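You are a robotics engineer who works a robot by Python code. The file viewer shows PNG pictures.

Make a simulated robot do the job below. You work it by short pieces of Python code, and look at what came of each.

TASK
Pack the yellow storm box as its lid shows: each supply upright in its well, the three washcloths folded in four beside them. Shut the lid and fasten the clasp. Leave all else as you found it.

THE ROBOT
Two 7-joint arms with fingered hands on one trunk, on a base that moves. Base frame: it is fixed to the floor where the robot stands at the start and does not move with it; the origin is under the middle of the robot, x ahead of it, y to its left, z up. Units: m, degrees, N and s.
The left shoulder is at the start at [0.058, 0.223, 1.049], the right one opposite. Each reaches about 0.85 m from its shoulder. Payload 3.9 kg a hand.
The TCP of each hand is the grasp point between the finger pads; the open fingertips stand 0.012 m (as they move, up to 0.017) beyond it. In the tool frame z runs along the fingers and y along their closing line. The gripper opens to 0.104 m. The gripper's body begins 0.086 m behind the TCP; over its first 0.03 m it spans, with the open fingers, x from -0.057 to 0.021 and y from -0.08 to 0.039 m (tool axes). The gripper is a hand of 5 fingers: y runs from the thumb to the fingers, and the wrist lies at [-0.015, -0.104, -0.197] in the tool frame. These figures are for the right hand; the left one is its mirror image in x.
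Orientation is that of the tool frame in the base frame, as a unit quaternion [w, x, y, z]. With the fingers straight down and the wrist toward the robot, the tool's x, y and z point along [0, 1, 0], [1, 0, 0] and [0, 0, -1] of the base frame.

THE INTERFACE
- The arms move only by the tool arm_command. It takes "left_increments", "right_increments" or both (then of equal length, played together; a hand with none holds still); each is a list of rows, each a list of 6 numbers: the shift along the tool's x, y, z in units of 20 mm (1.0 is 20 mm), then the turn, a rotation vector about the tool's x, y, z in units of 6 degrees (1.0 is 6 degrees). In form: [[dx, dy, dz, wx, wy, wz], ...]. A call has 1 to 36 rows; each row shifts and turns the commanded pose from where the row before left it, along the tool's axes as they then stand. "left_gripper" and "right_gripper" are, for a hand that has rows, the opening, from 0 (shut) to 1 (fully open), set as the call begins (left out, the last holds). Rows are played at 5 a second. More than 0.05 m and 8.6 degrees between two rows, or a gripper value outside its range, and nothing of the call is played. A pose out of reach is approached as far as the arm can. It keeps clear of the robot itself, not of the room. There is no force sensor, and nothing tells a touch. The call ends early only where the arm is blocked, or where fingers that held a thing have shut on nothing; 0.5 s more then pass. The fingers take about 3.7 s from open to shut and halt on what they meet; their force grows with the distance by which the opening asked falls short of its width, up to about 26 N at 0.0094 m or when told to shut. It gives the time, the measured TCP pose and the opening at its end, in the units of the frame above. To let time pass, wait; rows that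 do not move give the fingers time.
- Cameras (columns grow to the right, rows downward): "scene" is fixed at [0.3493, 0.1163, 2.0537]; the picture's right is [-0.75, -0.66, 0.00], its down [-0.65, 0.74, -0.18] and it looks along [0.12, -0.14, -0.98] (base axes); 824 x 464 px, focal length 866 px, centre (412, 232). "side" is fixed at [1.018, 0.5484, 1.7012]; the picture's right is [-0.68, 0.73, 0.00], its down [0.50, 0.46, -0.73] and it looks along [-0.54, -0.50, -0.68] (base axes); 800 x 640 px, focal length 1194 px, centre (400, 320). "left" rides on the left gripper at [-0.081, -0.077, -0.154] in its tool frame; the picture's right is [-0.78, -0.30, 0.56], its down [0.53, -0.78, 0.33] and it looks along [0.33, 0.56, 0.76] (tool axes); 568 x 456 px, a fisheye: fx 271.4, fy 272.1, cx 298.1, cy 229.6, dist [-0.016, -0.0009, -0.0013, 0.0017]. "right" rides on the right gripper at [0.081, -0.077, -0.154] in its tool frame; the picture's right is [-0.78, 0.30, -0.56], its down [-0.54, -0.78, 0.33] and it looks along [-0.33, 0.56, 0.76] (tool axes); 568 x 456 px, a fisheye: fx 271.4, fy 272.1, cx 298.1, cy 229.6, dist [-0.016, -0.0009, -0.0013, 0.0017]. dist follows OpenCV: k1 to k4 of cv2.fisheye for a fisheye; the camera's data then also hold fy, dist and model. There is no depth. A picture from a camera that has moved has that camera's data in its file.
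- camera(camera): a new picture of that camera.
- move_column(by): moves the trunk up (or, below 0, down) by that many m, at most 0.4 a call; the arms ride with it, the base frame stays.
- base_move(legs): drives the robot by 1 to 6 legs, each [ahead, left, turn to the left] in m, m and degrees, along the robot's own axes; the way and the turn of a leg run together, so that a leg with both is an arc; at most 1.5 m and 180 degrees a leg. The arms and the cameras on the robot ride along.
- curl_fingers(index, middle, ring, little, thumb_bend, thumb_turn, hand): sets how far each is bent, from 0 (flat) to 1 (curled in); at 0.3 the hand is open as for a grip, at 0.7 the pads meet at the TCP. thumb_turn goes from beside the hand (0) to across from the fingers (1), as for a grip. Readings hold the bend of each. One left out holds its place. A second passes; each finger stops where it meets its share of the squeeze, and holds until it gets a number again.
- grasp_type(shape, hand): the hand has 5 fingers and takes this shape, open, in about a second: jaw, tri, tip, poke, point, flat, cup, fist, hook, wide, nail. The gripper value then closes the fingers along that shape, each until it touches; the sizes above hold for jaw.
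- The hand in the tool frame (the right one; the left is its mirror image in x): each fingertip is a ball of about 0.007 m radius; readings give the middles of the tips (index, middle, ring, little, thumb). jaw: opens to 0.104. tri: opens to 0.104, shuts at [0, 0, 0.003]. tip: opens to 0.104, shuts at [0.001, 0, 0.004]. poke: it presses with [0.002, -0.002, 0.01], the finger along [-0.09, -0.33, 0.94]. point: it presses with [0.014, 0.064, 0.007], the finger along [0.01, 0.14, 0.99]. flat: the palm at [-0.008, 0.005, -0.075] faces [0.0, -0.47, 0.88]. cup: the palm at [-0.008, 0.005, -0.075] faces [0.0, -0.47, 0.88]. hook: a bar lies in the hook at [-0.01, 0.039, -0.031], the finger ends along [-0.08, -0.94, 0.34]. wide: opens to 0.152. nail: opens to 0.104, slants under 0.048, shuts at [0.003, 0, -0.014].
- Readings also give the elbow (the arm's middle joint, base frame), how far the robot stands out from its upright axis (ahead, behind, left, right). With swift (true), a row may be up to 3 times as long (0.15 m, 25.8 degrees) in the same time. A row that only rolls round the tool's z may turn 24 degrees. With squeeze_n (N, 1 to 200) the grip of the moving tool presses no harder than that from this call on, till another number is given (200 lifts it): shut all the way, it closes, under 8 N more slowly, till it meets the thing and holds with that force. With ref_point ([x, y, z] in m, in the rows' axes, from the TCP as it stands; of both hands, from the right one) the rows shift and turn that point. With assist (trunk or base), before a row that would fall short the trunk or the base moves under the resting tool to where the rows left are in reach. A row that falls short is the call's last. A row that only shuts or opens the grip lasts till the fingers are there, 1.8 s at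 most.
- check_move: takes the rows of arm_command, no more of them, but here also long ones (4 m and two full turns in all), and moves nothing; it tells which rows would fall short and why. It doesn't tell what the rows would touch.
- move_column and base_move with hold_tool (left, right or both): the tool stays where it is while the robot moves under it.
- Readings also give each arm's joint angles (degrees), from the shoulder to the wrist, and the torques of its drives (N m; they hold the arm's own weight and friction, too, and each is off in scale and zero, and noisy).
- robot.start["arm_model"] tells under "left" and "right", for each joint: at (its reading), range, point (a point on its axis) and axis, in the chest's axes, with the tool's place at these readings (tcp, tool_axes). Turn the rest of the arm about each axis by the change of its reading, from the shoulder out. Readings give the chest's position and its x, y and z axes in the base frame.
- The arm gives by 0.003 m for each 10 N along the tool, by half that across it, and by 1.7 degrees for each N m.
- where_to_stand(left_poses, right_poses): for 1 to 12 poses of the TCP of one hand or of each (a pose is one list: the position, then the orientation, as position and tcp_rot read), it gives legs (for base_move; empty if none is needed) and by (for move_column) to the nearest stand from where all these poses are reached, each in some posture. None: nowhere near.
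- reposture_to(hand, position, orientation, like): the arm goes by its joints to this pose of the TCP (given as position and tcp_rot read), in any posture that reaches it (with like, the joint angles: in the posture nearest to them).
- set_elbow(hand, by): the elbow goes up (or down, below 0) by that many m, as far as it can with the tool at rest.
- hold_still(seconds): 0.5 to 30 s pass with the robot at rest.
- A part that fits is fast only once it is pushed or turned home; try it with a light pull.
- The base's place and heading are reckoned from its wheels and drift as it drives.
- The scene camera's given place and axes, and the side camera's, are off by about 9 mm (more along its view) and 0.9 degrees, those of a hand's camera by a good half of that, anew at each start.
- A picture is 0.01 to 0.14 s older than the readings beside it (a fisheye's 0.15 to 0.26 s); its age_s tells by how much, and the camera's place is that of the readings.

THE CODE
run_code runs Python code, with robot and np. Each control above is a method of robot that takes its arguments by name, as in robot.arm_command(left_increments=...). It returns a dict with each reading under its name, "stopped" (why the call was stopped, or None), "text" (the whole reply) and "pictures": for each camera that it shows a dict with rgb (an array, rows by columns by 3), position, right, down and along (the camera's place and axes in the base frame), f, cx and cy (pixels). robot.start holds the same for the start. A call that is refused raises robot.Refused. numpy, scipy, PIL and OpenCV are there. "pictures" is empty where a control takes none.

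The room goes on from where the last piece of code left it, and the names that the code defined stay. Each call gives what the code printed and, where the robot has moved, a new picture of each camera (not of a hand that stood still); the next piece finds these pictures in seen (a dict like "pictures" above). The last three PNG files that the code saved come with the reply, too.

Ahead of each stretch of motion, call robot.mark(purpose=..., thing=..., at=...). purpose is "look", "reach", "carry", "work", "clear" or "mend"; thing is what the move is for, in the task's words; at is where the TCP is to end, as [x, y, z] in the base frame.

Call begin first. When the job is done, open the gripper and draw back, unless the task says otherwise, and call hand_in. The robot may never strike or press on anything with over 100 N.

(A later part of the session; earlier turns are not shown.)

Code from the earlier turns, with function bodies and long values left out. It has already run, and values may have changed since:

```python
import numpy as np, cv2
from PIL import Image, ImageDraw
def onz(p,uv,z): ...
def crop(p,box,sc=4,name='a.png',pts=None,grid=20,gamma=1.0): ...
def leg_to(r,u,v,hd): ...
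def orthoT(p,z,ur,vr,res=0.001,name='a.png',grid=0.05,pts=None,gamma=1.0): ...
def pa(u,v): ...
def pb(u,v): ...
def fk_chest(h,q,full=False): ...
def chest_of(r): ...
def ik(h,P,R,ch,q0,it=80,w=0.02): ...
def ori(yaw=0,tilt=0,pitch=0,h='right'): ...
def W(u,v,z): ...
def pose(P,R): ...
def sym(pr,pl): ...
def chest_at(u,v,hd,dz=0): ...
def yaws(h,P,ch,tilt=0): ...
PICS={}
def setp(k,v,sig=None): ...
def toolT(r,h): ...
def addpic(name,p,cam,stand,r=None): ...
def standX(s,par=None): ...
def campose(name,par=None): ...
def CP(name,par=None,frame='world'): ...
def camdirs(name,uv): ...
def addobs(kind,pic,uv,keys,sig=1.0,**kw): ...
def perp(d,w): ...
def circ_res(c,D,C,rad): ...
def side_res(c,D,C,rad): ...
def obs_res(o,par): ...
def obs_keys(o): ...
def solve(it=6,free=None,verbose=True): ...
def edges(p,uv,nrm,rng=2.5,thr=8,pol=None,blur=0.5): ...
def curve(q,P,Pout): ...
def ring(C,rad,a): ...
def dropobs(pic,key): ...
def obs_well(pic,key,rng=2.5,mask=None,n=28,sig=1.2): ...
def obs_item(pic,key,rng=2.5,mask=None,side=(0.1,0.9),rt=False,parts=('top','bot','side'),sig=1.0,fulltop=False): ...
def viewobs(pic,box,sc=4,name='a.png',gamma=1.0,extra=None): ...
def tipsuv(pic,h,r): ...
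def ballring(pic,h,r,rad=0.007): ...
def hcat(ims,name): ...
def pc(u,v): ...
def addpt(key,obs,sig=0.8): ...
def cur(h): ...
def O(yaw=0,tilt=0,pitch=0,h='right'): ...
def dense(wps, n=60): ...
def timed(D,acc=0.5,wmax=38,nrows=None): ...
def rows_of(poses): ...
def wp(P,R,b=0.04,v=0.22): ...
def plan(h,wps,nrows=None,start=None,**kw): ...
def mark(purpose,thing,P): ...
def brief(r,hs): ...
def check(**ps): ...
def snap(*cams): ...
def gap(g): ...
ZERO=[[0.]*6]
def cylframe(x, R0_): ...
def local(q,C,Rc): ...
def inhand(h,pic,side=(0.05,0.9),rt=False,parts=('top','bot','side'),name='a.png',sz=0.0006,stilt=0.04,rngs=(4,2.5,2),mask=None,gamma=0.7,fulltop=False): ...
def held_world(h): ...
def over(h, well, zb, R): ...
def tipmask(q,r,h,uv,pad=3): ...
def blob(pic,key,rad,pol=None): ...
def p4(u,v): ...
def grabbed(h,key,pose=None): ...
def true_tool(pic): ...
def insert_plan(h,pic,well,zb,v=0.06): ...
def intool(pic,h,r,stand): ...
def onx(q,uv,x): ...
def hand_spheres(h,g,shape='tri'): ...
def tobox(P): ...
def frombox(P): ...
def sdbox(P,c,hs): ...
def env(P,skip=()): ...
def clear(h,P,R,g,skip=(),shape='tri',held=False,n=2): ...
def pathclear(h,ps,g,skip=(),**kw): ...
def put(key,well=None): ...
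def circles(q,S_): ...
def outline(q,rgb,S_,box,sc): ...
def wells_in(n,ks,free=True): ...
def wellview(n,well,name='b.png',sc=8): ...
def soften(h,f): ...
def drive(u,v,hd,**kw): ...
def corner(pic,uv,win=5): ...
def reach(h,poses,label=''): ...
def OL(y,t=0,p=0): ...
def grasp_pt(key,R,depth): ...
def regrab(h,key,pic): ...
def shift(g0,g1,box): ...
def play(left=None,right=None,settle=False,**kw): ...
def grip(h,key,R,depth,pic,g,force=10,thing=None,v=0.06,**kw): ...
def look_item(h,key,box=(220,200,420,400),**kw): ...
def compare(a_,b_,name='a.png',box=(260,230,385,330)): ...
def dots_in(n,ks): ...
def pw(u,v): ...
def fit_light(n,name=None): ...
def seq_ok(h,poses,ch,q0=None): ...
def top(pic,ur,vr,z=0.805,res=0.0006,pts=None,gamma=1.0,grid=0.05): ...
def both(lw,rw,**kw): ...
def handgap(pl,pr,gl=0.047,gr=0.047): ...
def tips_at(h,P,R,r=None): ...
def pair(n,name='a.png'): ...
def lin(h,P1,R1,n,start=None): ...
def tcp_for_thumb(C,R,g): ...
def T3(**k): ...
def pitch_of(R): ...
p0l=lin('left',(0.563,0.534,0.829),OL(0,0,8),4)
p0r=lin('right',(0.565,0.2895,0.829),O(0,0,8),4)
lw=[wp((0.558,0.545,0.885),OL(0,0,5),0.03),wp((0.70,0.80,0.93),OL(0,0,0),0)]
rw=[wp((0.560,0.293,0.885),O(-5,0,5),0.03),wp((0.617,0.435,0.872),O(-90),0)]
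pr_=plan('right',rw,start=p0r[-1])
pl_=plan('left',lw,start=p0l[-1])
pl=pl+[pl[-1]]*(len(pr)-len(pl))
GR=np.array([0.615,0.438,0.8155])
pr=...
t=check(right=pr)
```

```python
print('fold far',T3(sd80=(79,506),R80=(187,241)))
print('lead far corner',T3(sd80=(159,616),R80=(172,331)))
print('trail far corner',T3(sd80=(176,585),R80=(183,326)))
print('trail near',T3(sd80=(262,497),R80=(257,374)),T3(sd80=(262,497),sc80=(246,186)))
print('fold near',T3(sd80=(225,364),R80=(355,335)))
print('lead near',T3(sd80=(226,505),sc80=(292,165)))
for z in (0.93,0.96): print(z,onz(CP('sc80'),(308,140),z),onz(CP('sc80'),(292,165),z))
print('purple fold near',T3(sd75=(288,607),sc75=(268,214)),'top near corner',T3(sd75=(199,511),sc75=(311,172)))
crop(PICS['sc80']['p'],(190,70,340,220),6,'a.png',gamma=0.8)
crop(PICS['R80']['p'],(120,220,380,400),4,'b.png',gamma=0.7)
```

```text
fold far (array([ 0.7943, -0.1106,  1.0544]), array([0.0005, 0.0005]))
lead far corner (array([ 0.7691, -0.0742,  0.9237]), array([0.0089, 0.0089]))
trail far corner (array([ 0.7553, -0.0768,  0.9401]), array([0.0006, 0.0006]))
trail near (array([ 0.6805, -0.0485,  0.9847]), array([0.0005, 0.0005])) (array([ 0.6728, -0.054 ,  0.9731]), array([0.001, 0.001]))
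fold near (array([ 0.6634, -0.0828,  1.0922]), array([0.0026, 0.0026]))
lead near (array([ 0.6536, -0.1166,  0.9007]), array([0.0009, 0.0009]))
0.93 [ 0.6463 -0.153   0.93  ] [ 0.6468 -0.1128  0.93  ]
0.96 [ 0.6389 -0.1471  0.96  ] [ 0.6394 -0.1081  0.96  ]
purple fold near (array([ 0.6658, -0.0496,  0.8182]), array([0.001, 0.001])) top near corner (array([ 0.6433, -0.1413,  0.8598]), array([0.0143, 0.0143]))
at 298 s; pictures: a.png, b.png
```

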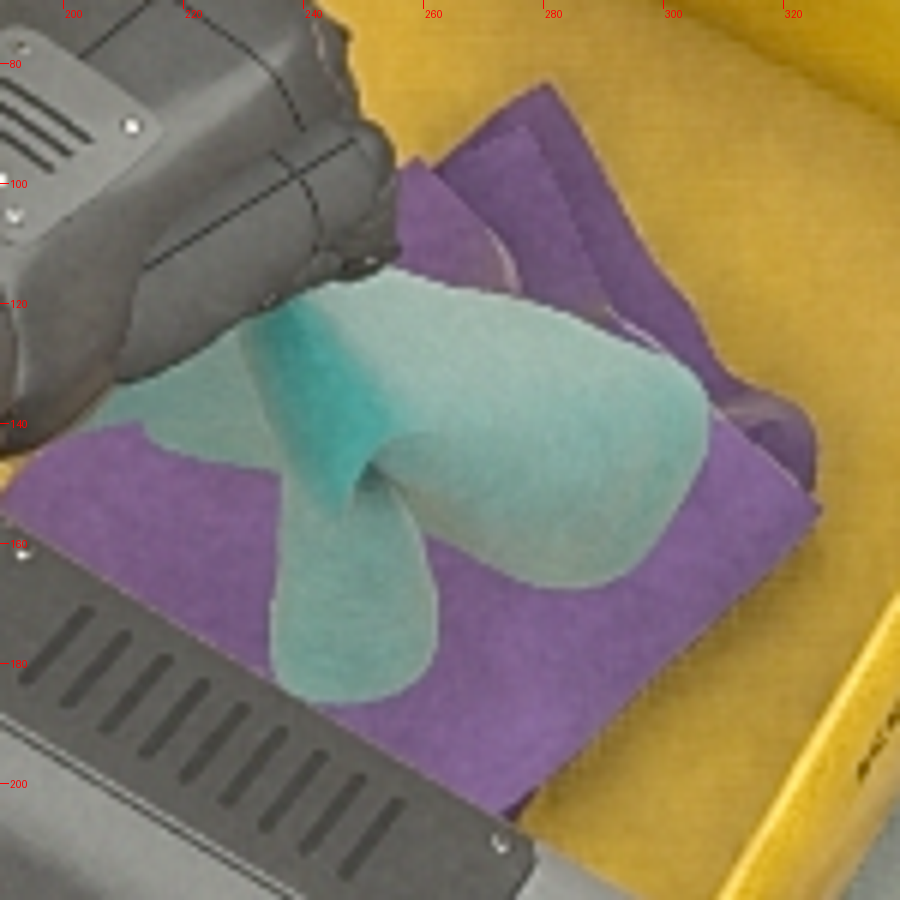

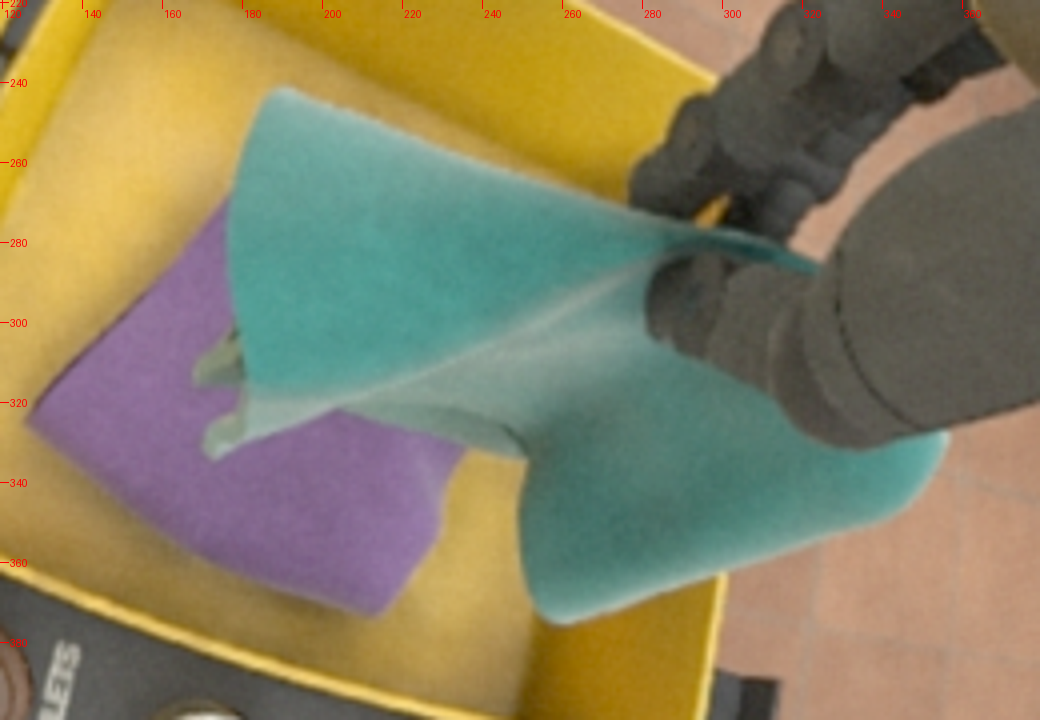

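```python
wps=[wp((0.722,-0.064,1.022),O(-103,0,4),0.02,0.12),wp((0.722,-0.075,0.990),O(-103,0,4),0.015,0.11),wp((0.720,-0.140,0.940),O(-103,0,3),0.03,0.11),wp((0.718,-0.178,0.895),O(-103,0,2),0.02,0.11),wp((0.716,-0.190,0.861),O(-103,0,2),0,0.09)]
pr=plan('right',wps,acc=0.3)
t=check(right=pr); pathclear('right',pr,0.0); print(len(pr))
print(clear('right',np.array((0.714,-0.202,0.864)),O(-103,0,4),0.03,n=4))
if 'fall short' not in t:
    mark('carry','teal washcloth',(0.716,-0.19,0.861))
    r=play(right=pr,settle=True)
    n=snap('right','scene','side')
    hcat([top(k,(0.58,0.87),(-0.29,0.0),z=0.84,res=0.0005) for k in n],'a.png')
```

```text
check: every row is in reach
right fingertips at the last pose, as now bent (base frame): [[0.749, -0.052, 0.858], [0.73, -0.053, 0.858], [0.714, -0.042, 0.926], [0.702, -0.039, 0.932], [0.738, -0.036, 0.858]]
clear mm (row): [(32.9, 'rightw', 14), (42.4, 'lid', 14), (43.6, 'floor', 14), (49.2, 'table', 14), (71.9, 'front', 12), (122.8, 'div', 7)]
15
[(16.4, 'rightw'), (43.2, 'lid'), (45.2, 'floor'), (50.8, 'table')]
t 303.2 stopped None chest z 1.058
 right [ 0.7162 -0.1899  0.8612] y [-0.227 -0.973  0.034] z [-0.005 -0.034 -0.999] gap 0.0000 J [109.0, 35.8, -123.6, 30.7, -100.7, 86.5, -82.3] elbow [ 0.43 -0.01  1.08]
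pics ['R81', 'sc81', 'sd81']
at 303 s; pictures: scene, right, side, a.png
```

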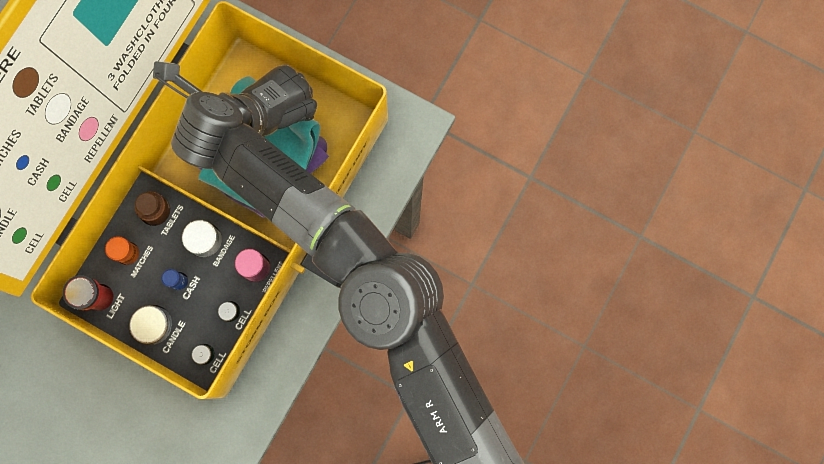

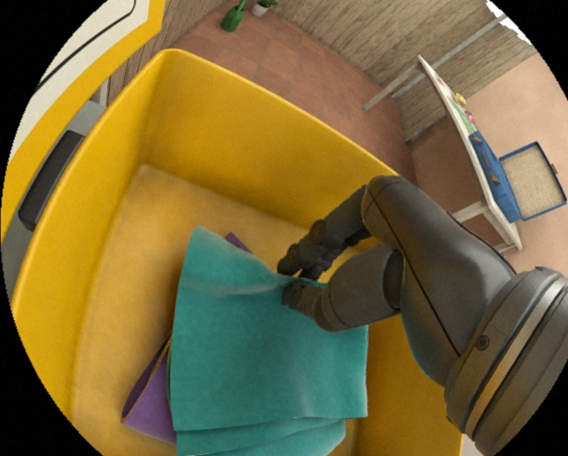

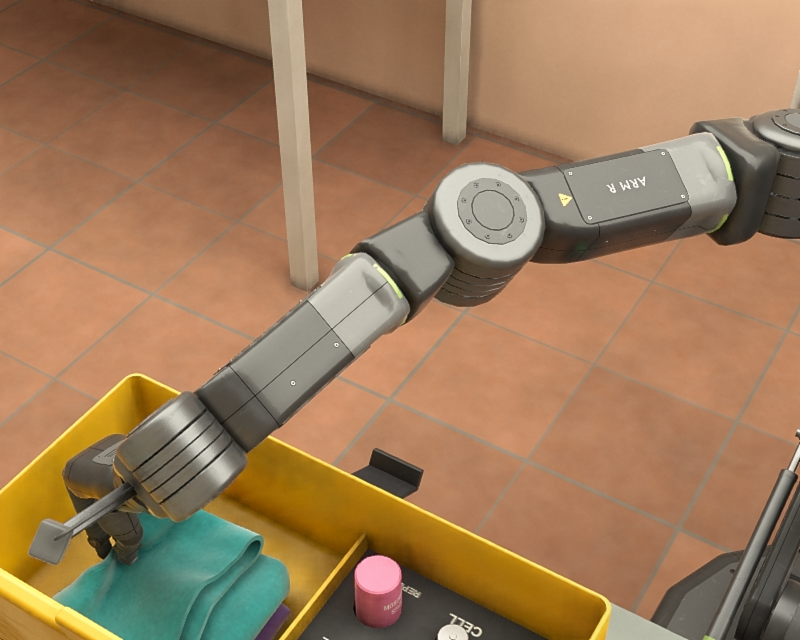

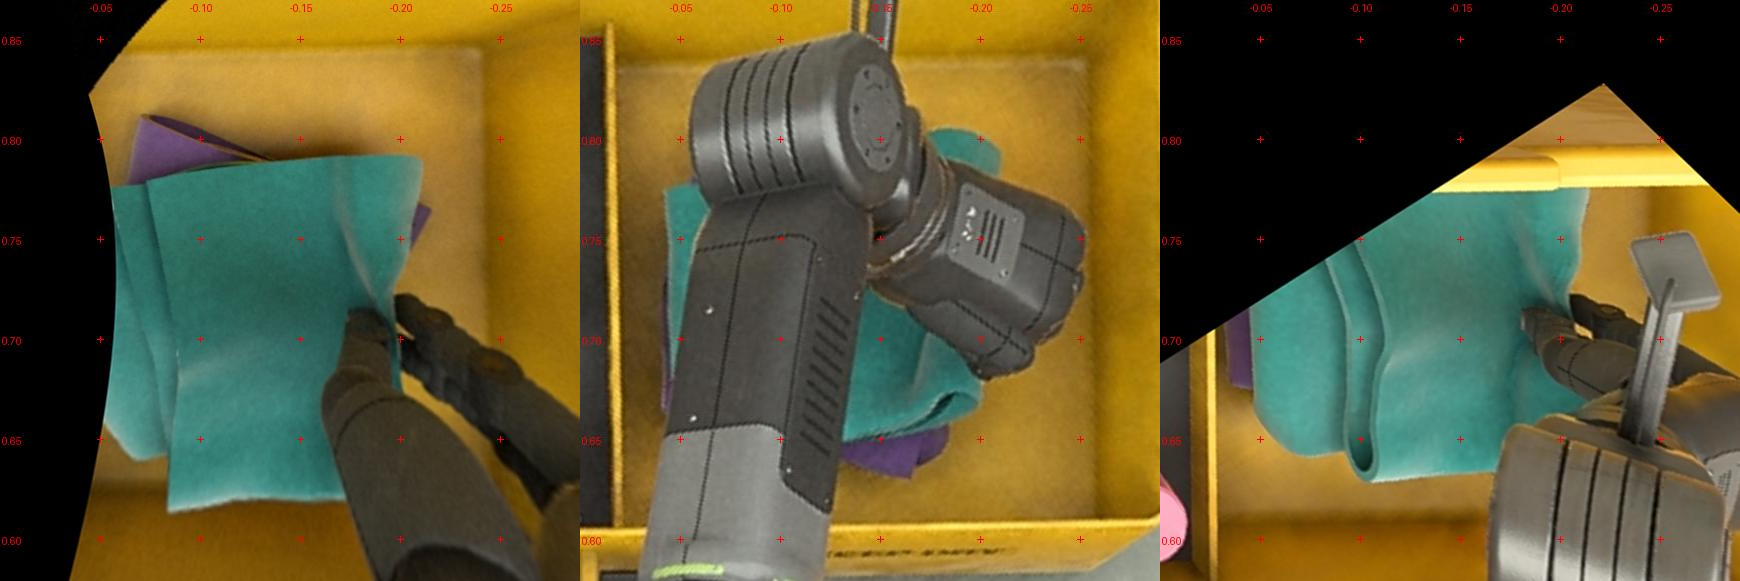

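```python
crop(PICS['sd81']['p'],(130,490,330,640),5,'a.png',gamma=0.8)
crop(PICS['R81']['p'],(110,330,380,456),4,'b.png',gamma=0.8)
print('top near corner',T3(sd81=(260,536),R81=(367,416)))
print('lower near',T3(sd81=(284,562),R81=(346,433)))
print('top far corner',onz(CP('R81'),(174,431),0.85), 'lower far', T3(sc81=(199,177),sd81=(200,700)) if 0 else onz(CP('sc81'),(199,177),0.84))
```

```text
top near corner (array([ 0.6444, -0.0901,  0.866 ]), array([0.0001, 0.0001]))
lower near (array([ 0.6401, -0.0697,  0.8398]), array([0.0009, 0.0009]))
top far corner [ 0.7814 -0.0755  0.85  ] lower far [ 0.7749 -0.0449  0.84  ]
at 303 s; pictures: a.png, b.png
```

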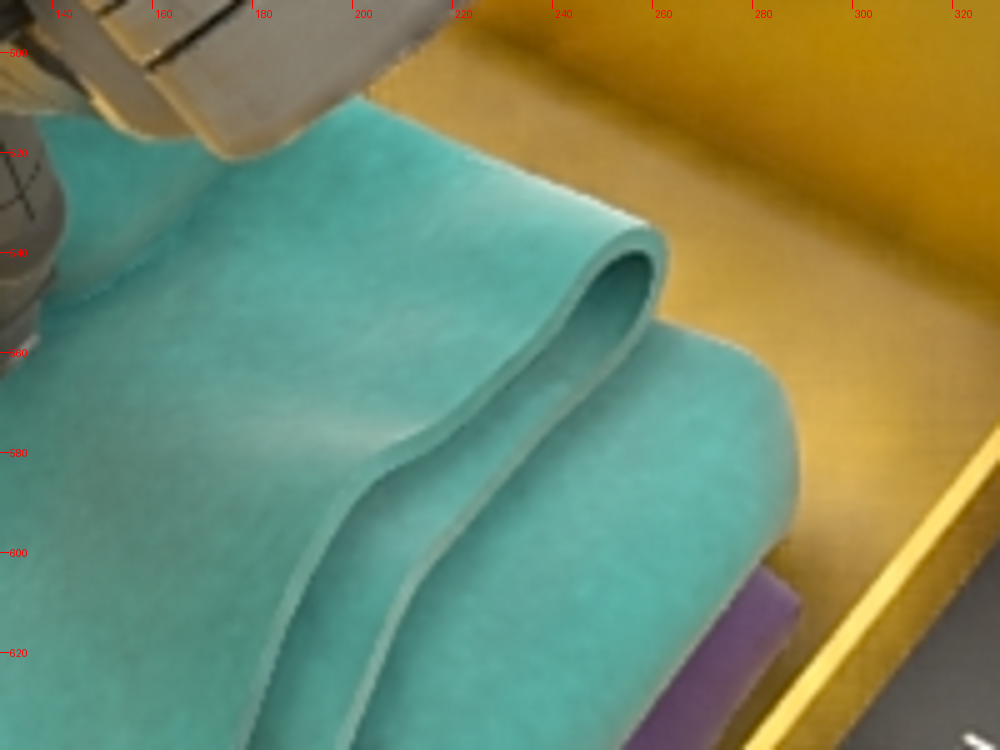

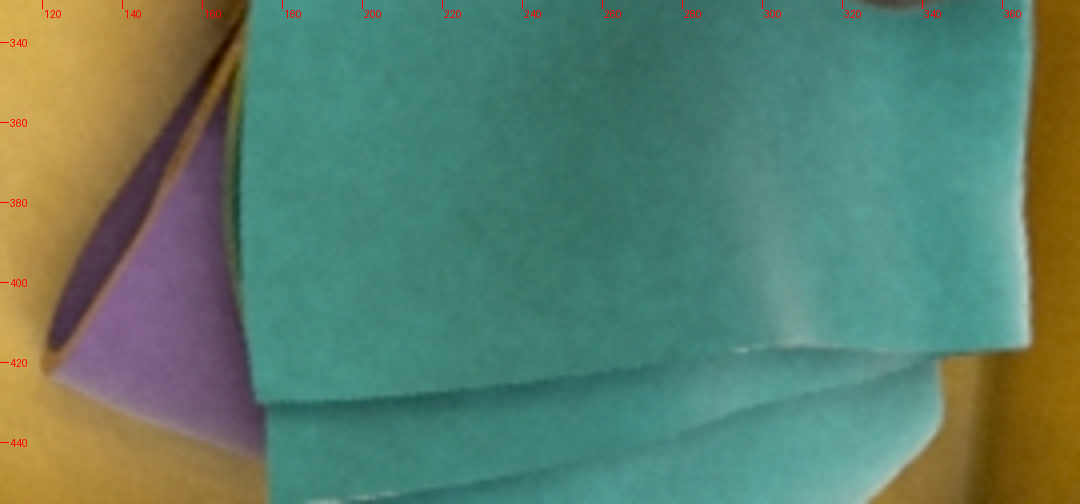

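```python
p0=lin('right',(0.7135,-0.202,0.863),O(-103,0,3),4)
pr_=plan('right',[wp((0.712,-0.198,0.905),O(-100,0,4),0.02,0.12),wp((0.692,-0.10,0.915),O(-88,0,4),0,0.14)],start=p0[-1])
pr=p0+pr_[1:]; print(len(pr)); t=check(right=pr); pathclear('right',pr[:5],0.025); pathclear('right',pr[4:],0.041)
if 'fall short' not in t:
    mark('mend','teal washcloth',(0.692,-0.10,0.915))
    r=play(right=pr,right_gripper=gap(0.041),settle=True)
    n=snap('right','scene','side')
    hcat([top(k,(0.58,0.87),(-0.29,0.0),z=0.845,res=0.0005) for k in n],'a.png')
    crop(PICS[n[2]]['p'],(40,470,330,640),4,'b.png',gamma=0.8)
```

```text
12
check: every row is in reach
right fingertips at the last pose, as now bent (base frame): [[0.708, 0.034, 0.912], [0.689, 0.029, 0.912], [0.671, 0.037, 0.98], [0.659, 0.037, 0.986], [0.693, 0.047, 0.911]]
clear mm (row): [(16.8, 'rightw', 4), (42.8, 'lid', 1), (43.5, 'floor', 1), (49.1, 'table', 1)]
clear mm (row): [(14.0, 'rightw', 1), (45.5, 'lid', 1), (47.6, 'floor', 1), (53.2, 'table', 1), (59.3, 'front', 7), (65.1, 'div', 7)]
t 305.9 stopped None chest z 1.057
 right [ 0.6918 -0.1     0.9154] y [ 0.037 -0.997  0.072] z [ 0.002 -0.072 -0.997] gap 0.0417 J [123.4, 46.4, -121.3, 70.6, -109.6, 95.1, -72.9] elbow [ 0.38 -0.06  1.13]
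pics ['R82', 'sc82', 'sd82']
at 306 s; pictures: scene, right, side, a.png, b.png
```

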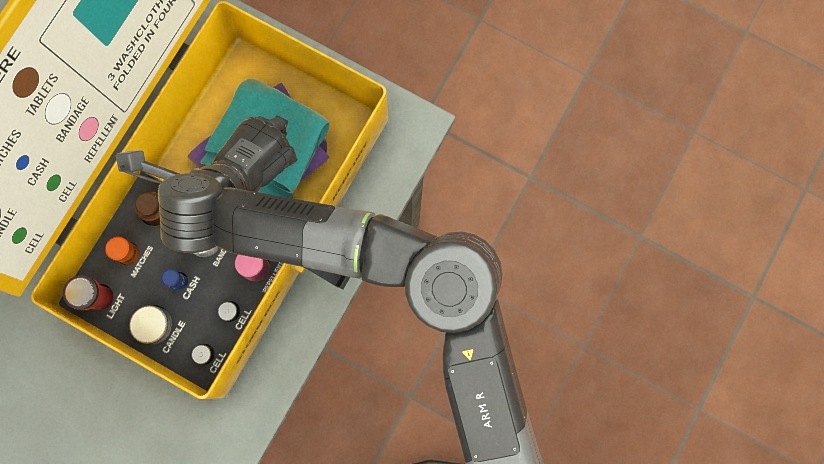

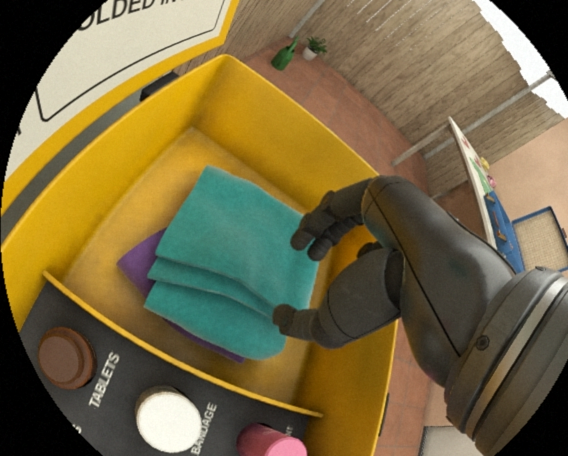

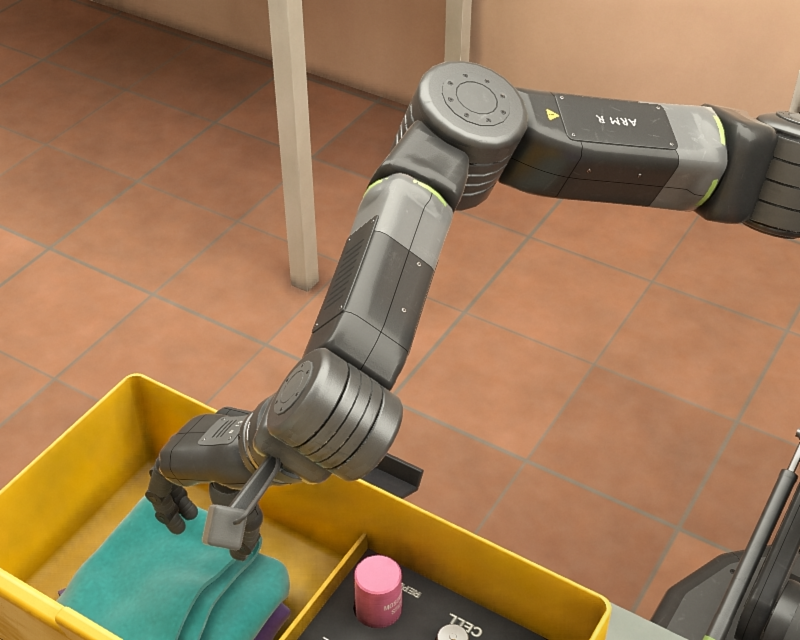

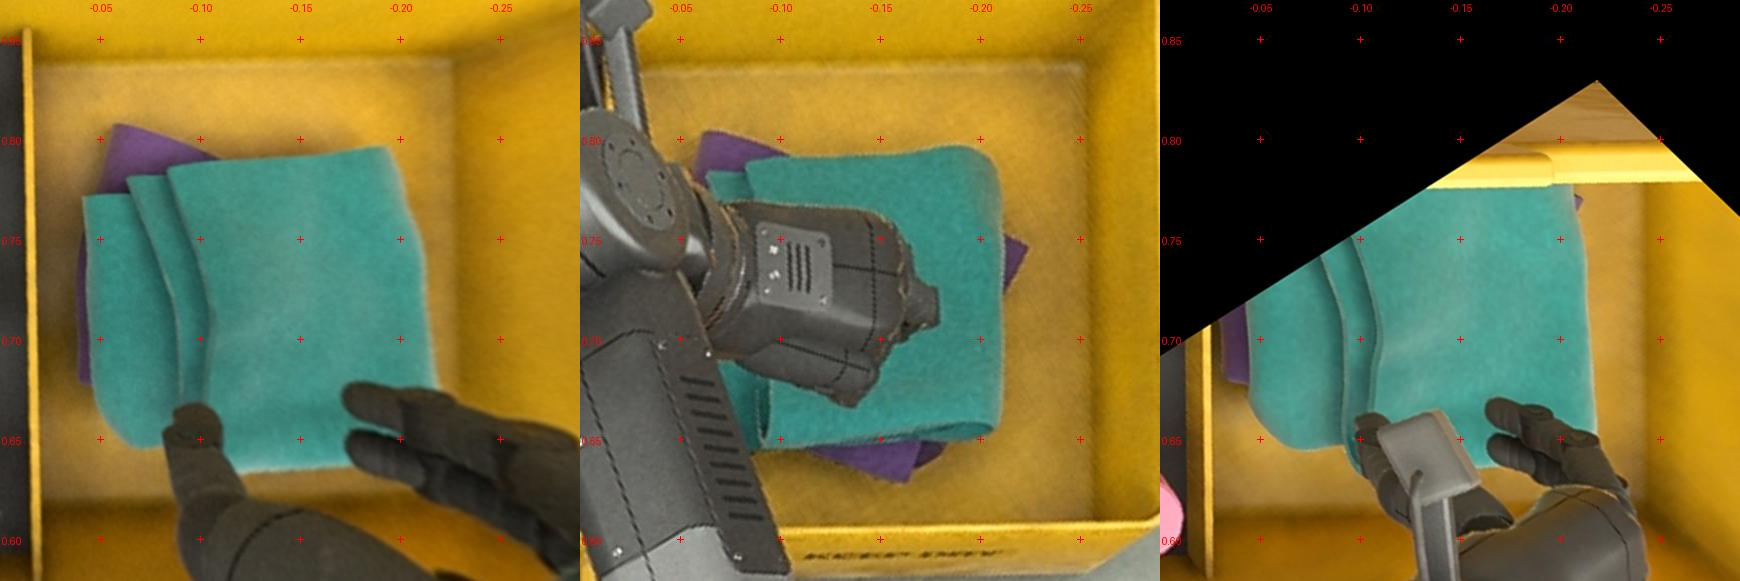

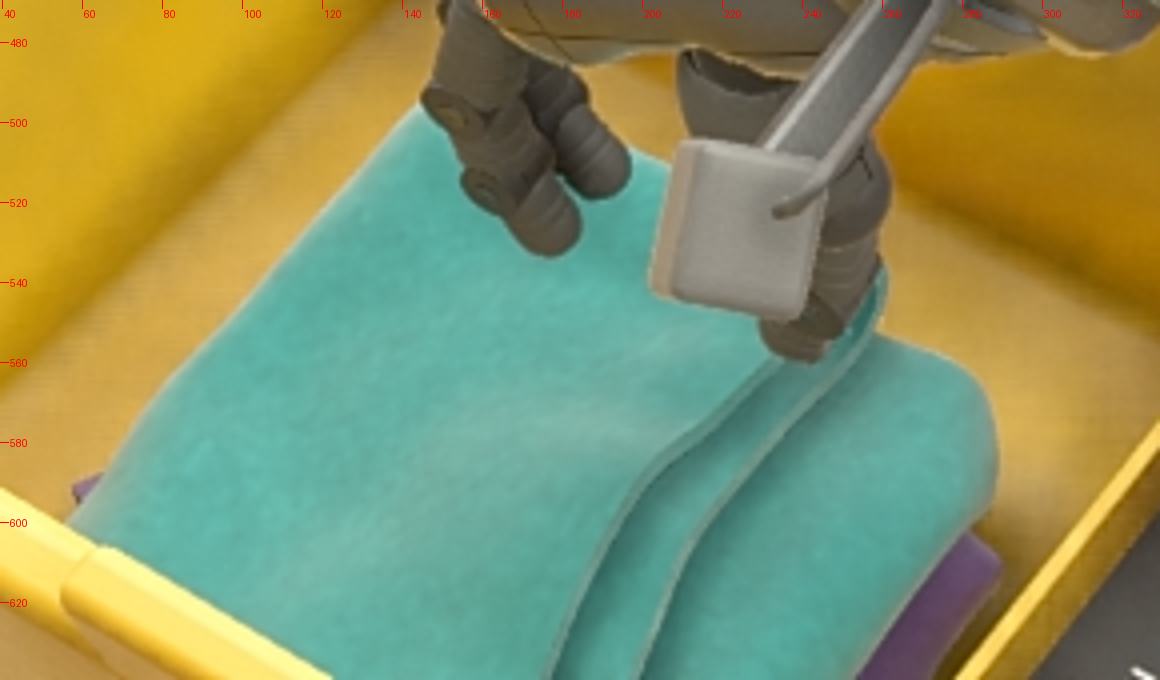

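```python
Rp=O(-90,0,-4.5); Pp=np.array([0.700,-0.095,0.8532])
pr=plan('right',[wp(Pp,Rp,0,0.08)]); pathclear('right',pr,0.041)
mark('mend','teal washcloth',Pp)
r=play(right=pr)
r=play(right=ZERO,right_gripper=0,settle=True); print(r['right_fingertips'])
n=snap('right','side','scene')
crop(PICS[n[0]]['p'],(110,140,400,440),3.2,'a.png',gamma=0.7,grid=50)
crop(PICS[n[1]]['p'],(70,480,330,640),4.2,'b.png',gamma=0.8)
```

```text
clear mm (row): [(33.5, 'floor', 5), (34.3, 'div', 5), (39.1, 'table', 5), (44.2, 'foam', 5), (52.9, 'front', 4), (69.1, 'bandage', 3)]
t 307.8 stopped None chest z 1.057
 right [ 0.6996 -0.0951  0.8544] y [-0.001 -0.997 -0.078] z [ 0.002  0.078 -0.997] gap 0.0417 J [115.7, 46.6, -118.3, 64.8, -104.4, 88.9, -72.8] elbow [ 0.39 -0.06  1.1 ]
t 310.9 stopped None chest z 1.057
 right [ 0.6999 -0.0945  0.8539] y [-0.001 -0.997 -0.078] z [ 0.002  0.078 -0.997] gap 0.0000 J [115.7, 46.6, -118.3, 64.9, -104.3, 88.8, -72.8] elbow [ 0.39 -0.06  1.1 ]
[[0.0087, 0.0006, 0.0033], [-0.0087, 0.0049, 0.0038], [-0.0253, -0.0066, -0.0607], [-0.0362, -0.0082, -0.0674], [-0.0026, -0.0088, 0.0037]]
pics ['R83', 'sd83', 'sc83']
at 311 s; pictures: scene, right, side, a.png, b.png
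```

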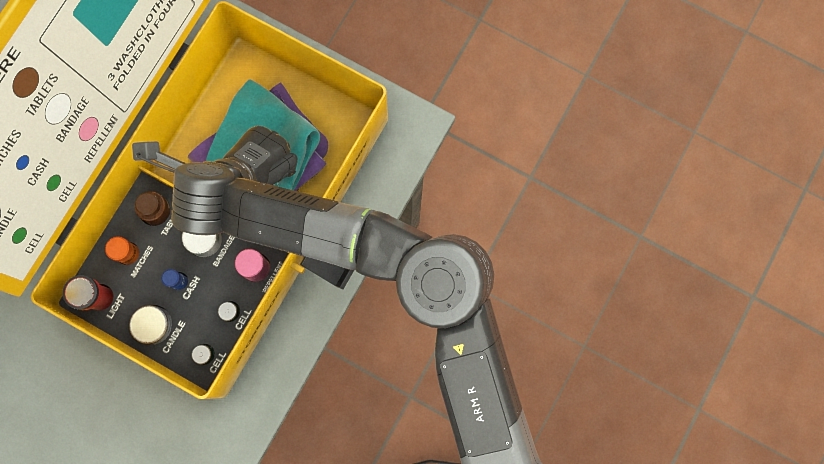

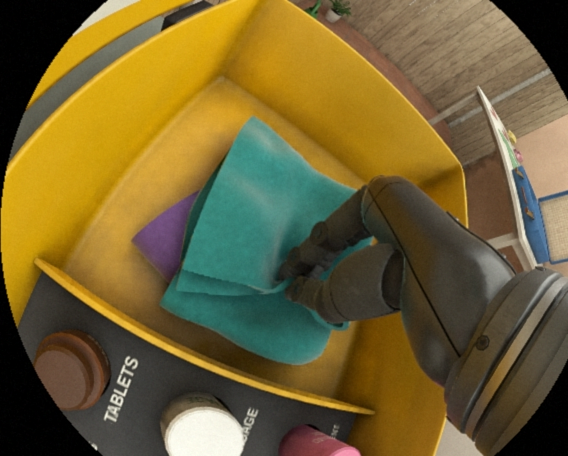

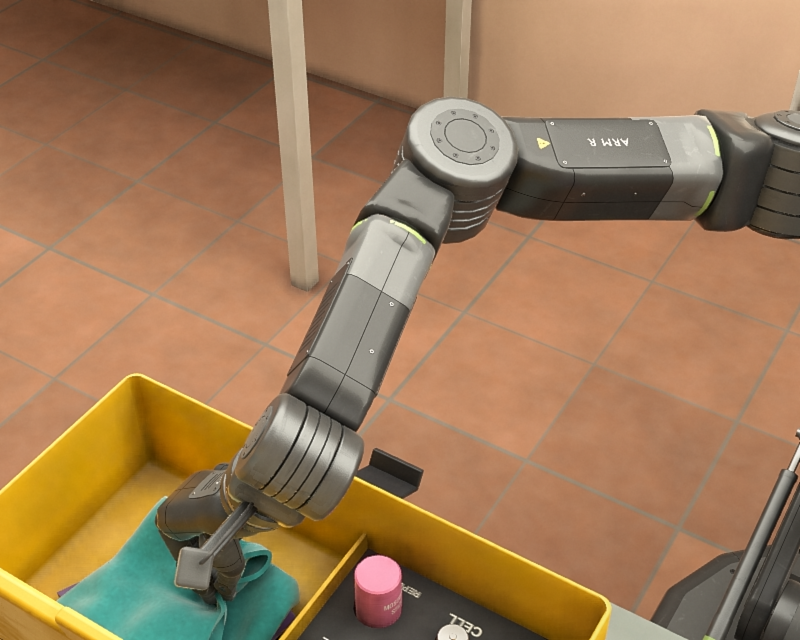

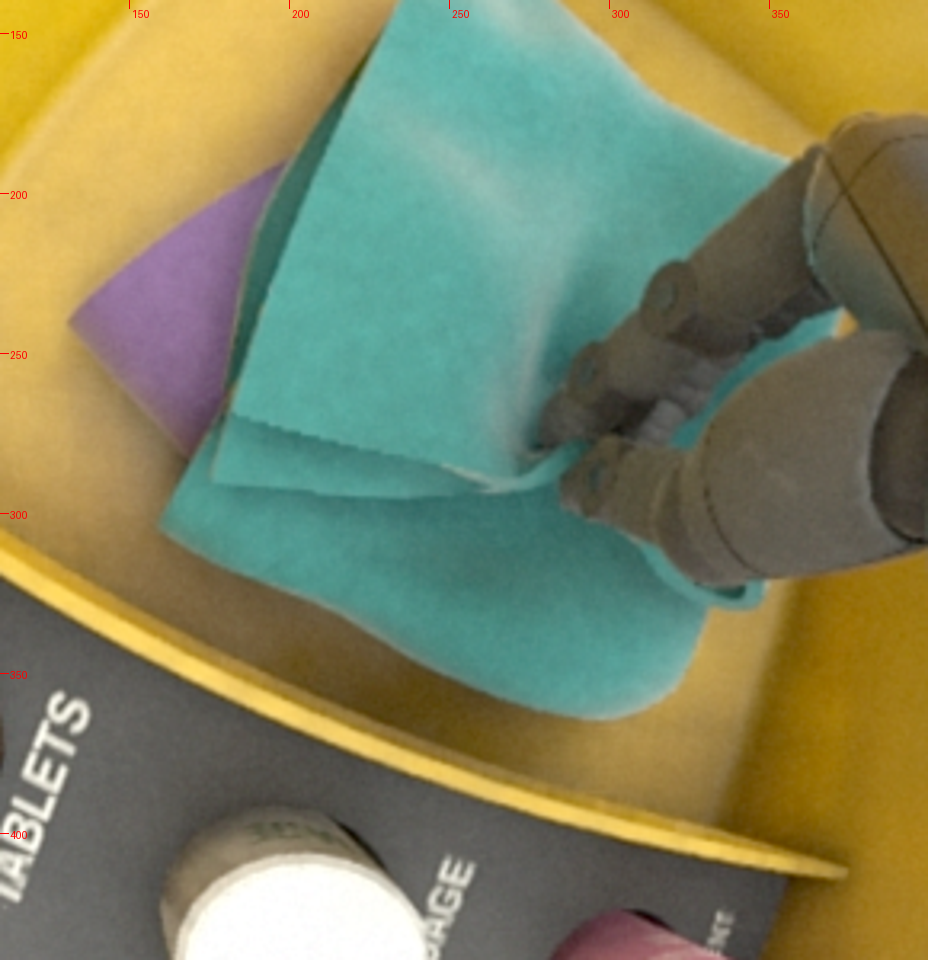

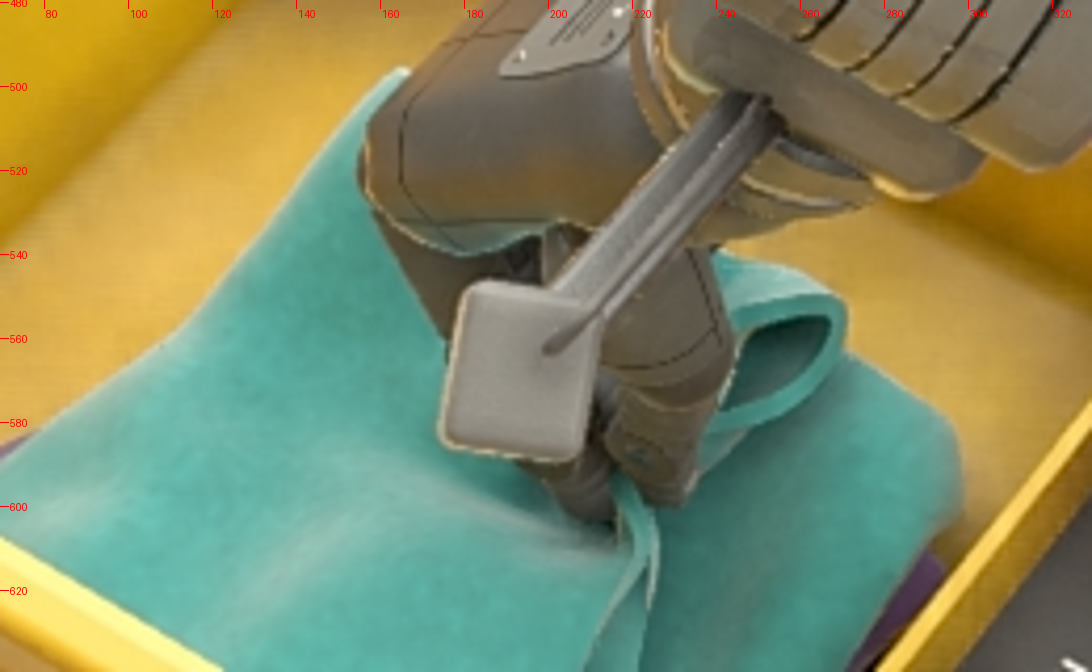

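```python
pr=plan('right',[wp((0.700,-0.082,0.888),O(-90,0,-4.5),0.015,0.08),wp((0.699,-0.058,0.868),O(-90,0,-4.5),0,0.06)],acc=0.25); pathclear('right',pr,0.003)
mark('mend','teal washcloth',(0.699,-0.058,0.868))
r=play(right=pr,settle=True)
n=snap('right','side','scene')
hcat([top(k,(0.58,0.87),(-0.29,0.0),z=0.85,res=0.0005) for k in n],'a.png')
print(clear('right',np.array((0.699,-0.05,0.872)),O(-90,0,-4.5),0.025,n=3))
```

```text
clear mm (row): [(19.7, 'div', 5), (33.9, 'foam', 5), (37.8, 'bandage', 5), (38.1, 'floor', 1), (43.7, 'table', 1), (52.8, 'front', 1)]
t 312.4 stopped None chest z 1.057
 right [ 0.6988 -0.0582  0.8671] y [-0.001 -0.997 -0.078] z [ 0.002  0.078 -0.997] gap 0.0000 J [117.1, 44.9, -117.1, 68.9, -103.6, 92.6, -68.5] elbow [ 0.39 -0.05  1.11]
pics ['R84', 'sd84', 'sc84']
[(7.5, 'div'), (26.0, 'foam'), (27.6, 'bandage')]
at 314 s; pictures: scene, right, side, a.png
```

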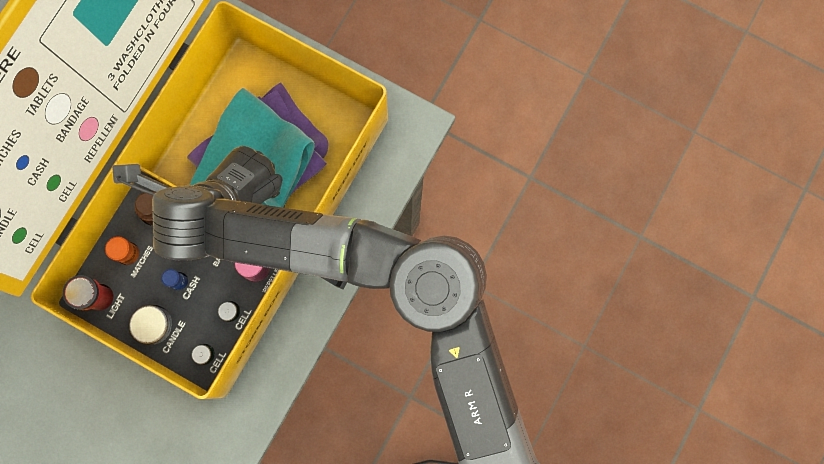

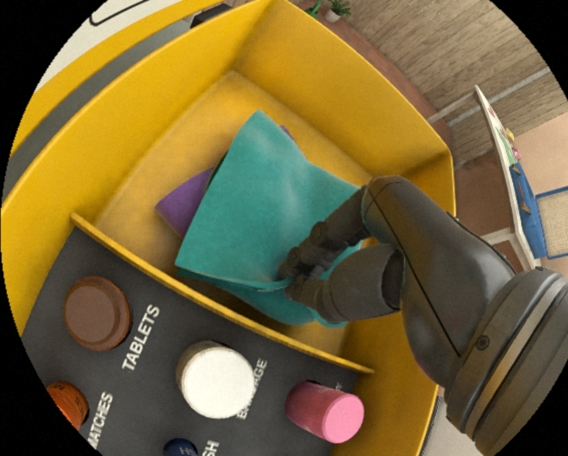

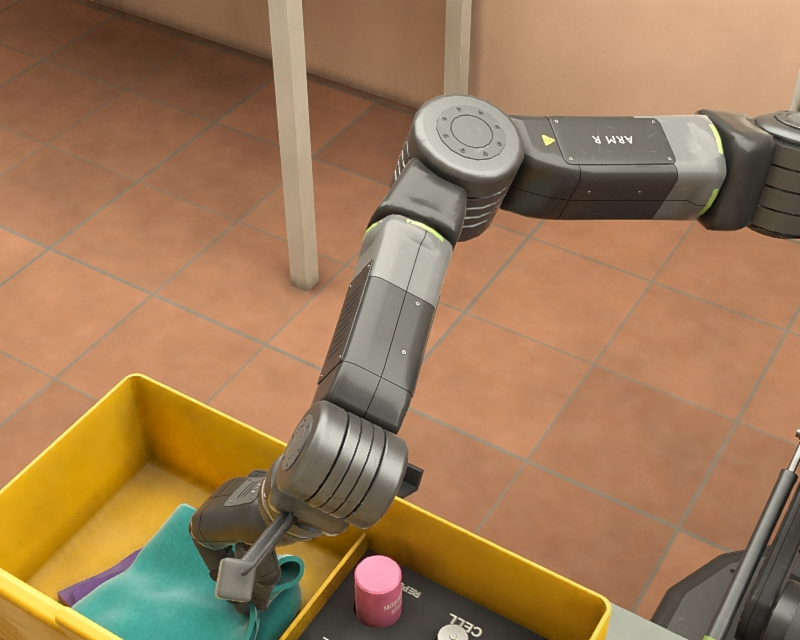

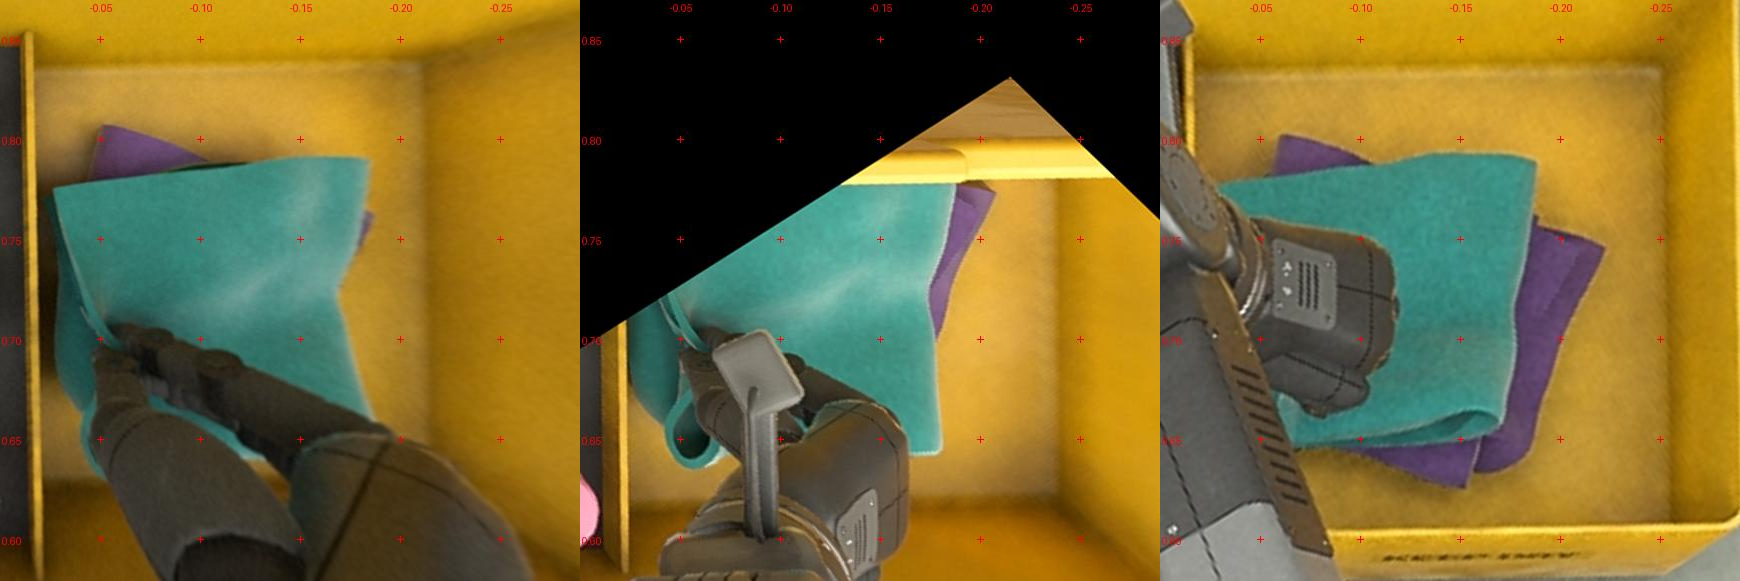

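```python
def avgpic(cam,nn=5):
    A=[robot.camera(camera=cam)['pictures'][cam]['rgb'].astype(float) for _ in range(nn)]
    return np.mean(A,0).astype(np.uint8)
a=crop(PICS['L76']['p'],(220,10,365,140),6,'x.jpg',gamma=0.9); b=crop(PICS['R76']['p'],(188,0,338,100),6,'y.jpg',gamma=0.9)
hcat([Image.open('x.jpg'),Image.open('y.jpg')],'a.png')
a=crop(PICS['L78']['p'],(240,95,370,225),6,'x.jpg',gamma=0.9); b=crop(PICS['R75']['p'],(180,15,325,125),6,'y.jpg',gamma=0.9)
hcat([Image.open('x.jpg'),Image.open('y.jpg')],'b.png')
hcat([top(k,(0.80,1.10),(0.63,0.95),z=0.815,res=0.0005,grid=0.02) for k in ('L78','L76','R76')],'c.png')
for k in ('L76','R76','L78','R75','L1','R1','R6','L16','L23','L24','L31','L32'): print(k,CP(k)['position'].round(3))
```

```text
L76 [0.592 0.783 0.974]
R76 [0.588 0.687 0.974]
L78 [0.626 0.716 1.087]
R75 [0.585 0.688 1.021]
L1 [0.625 0.676 1.204]
R1 [0.642 0.363 1.217]
R6 [0.779 0.569 1.063]
L16 [0.848 0.498 1.02 ]
L23 [0.909 0.931 1.066]
L24 [0.91  0.928 1.018]
L31 [0.828 0.88  1.066]
L32 [0.829 0.878 1.019]
at 314 s; pictures: a.png, b.png, c.png
```

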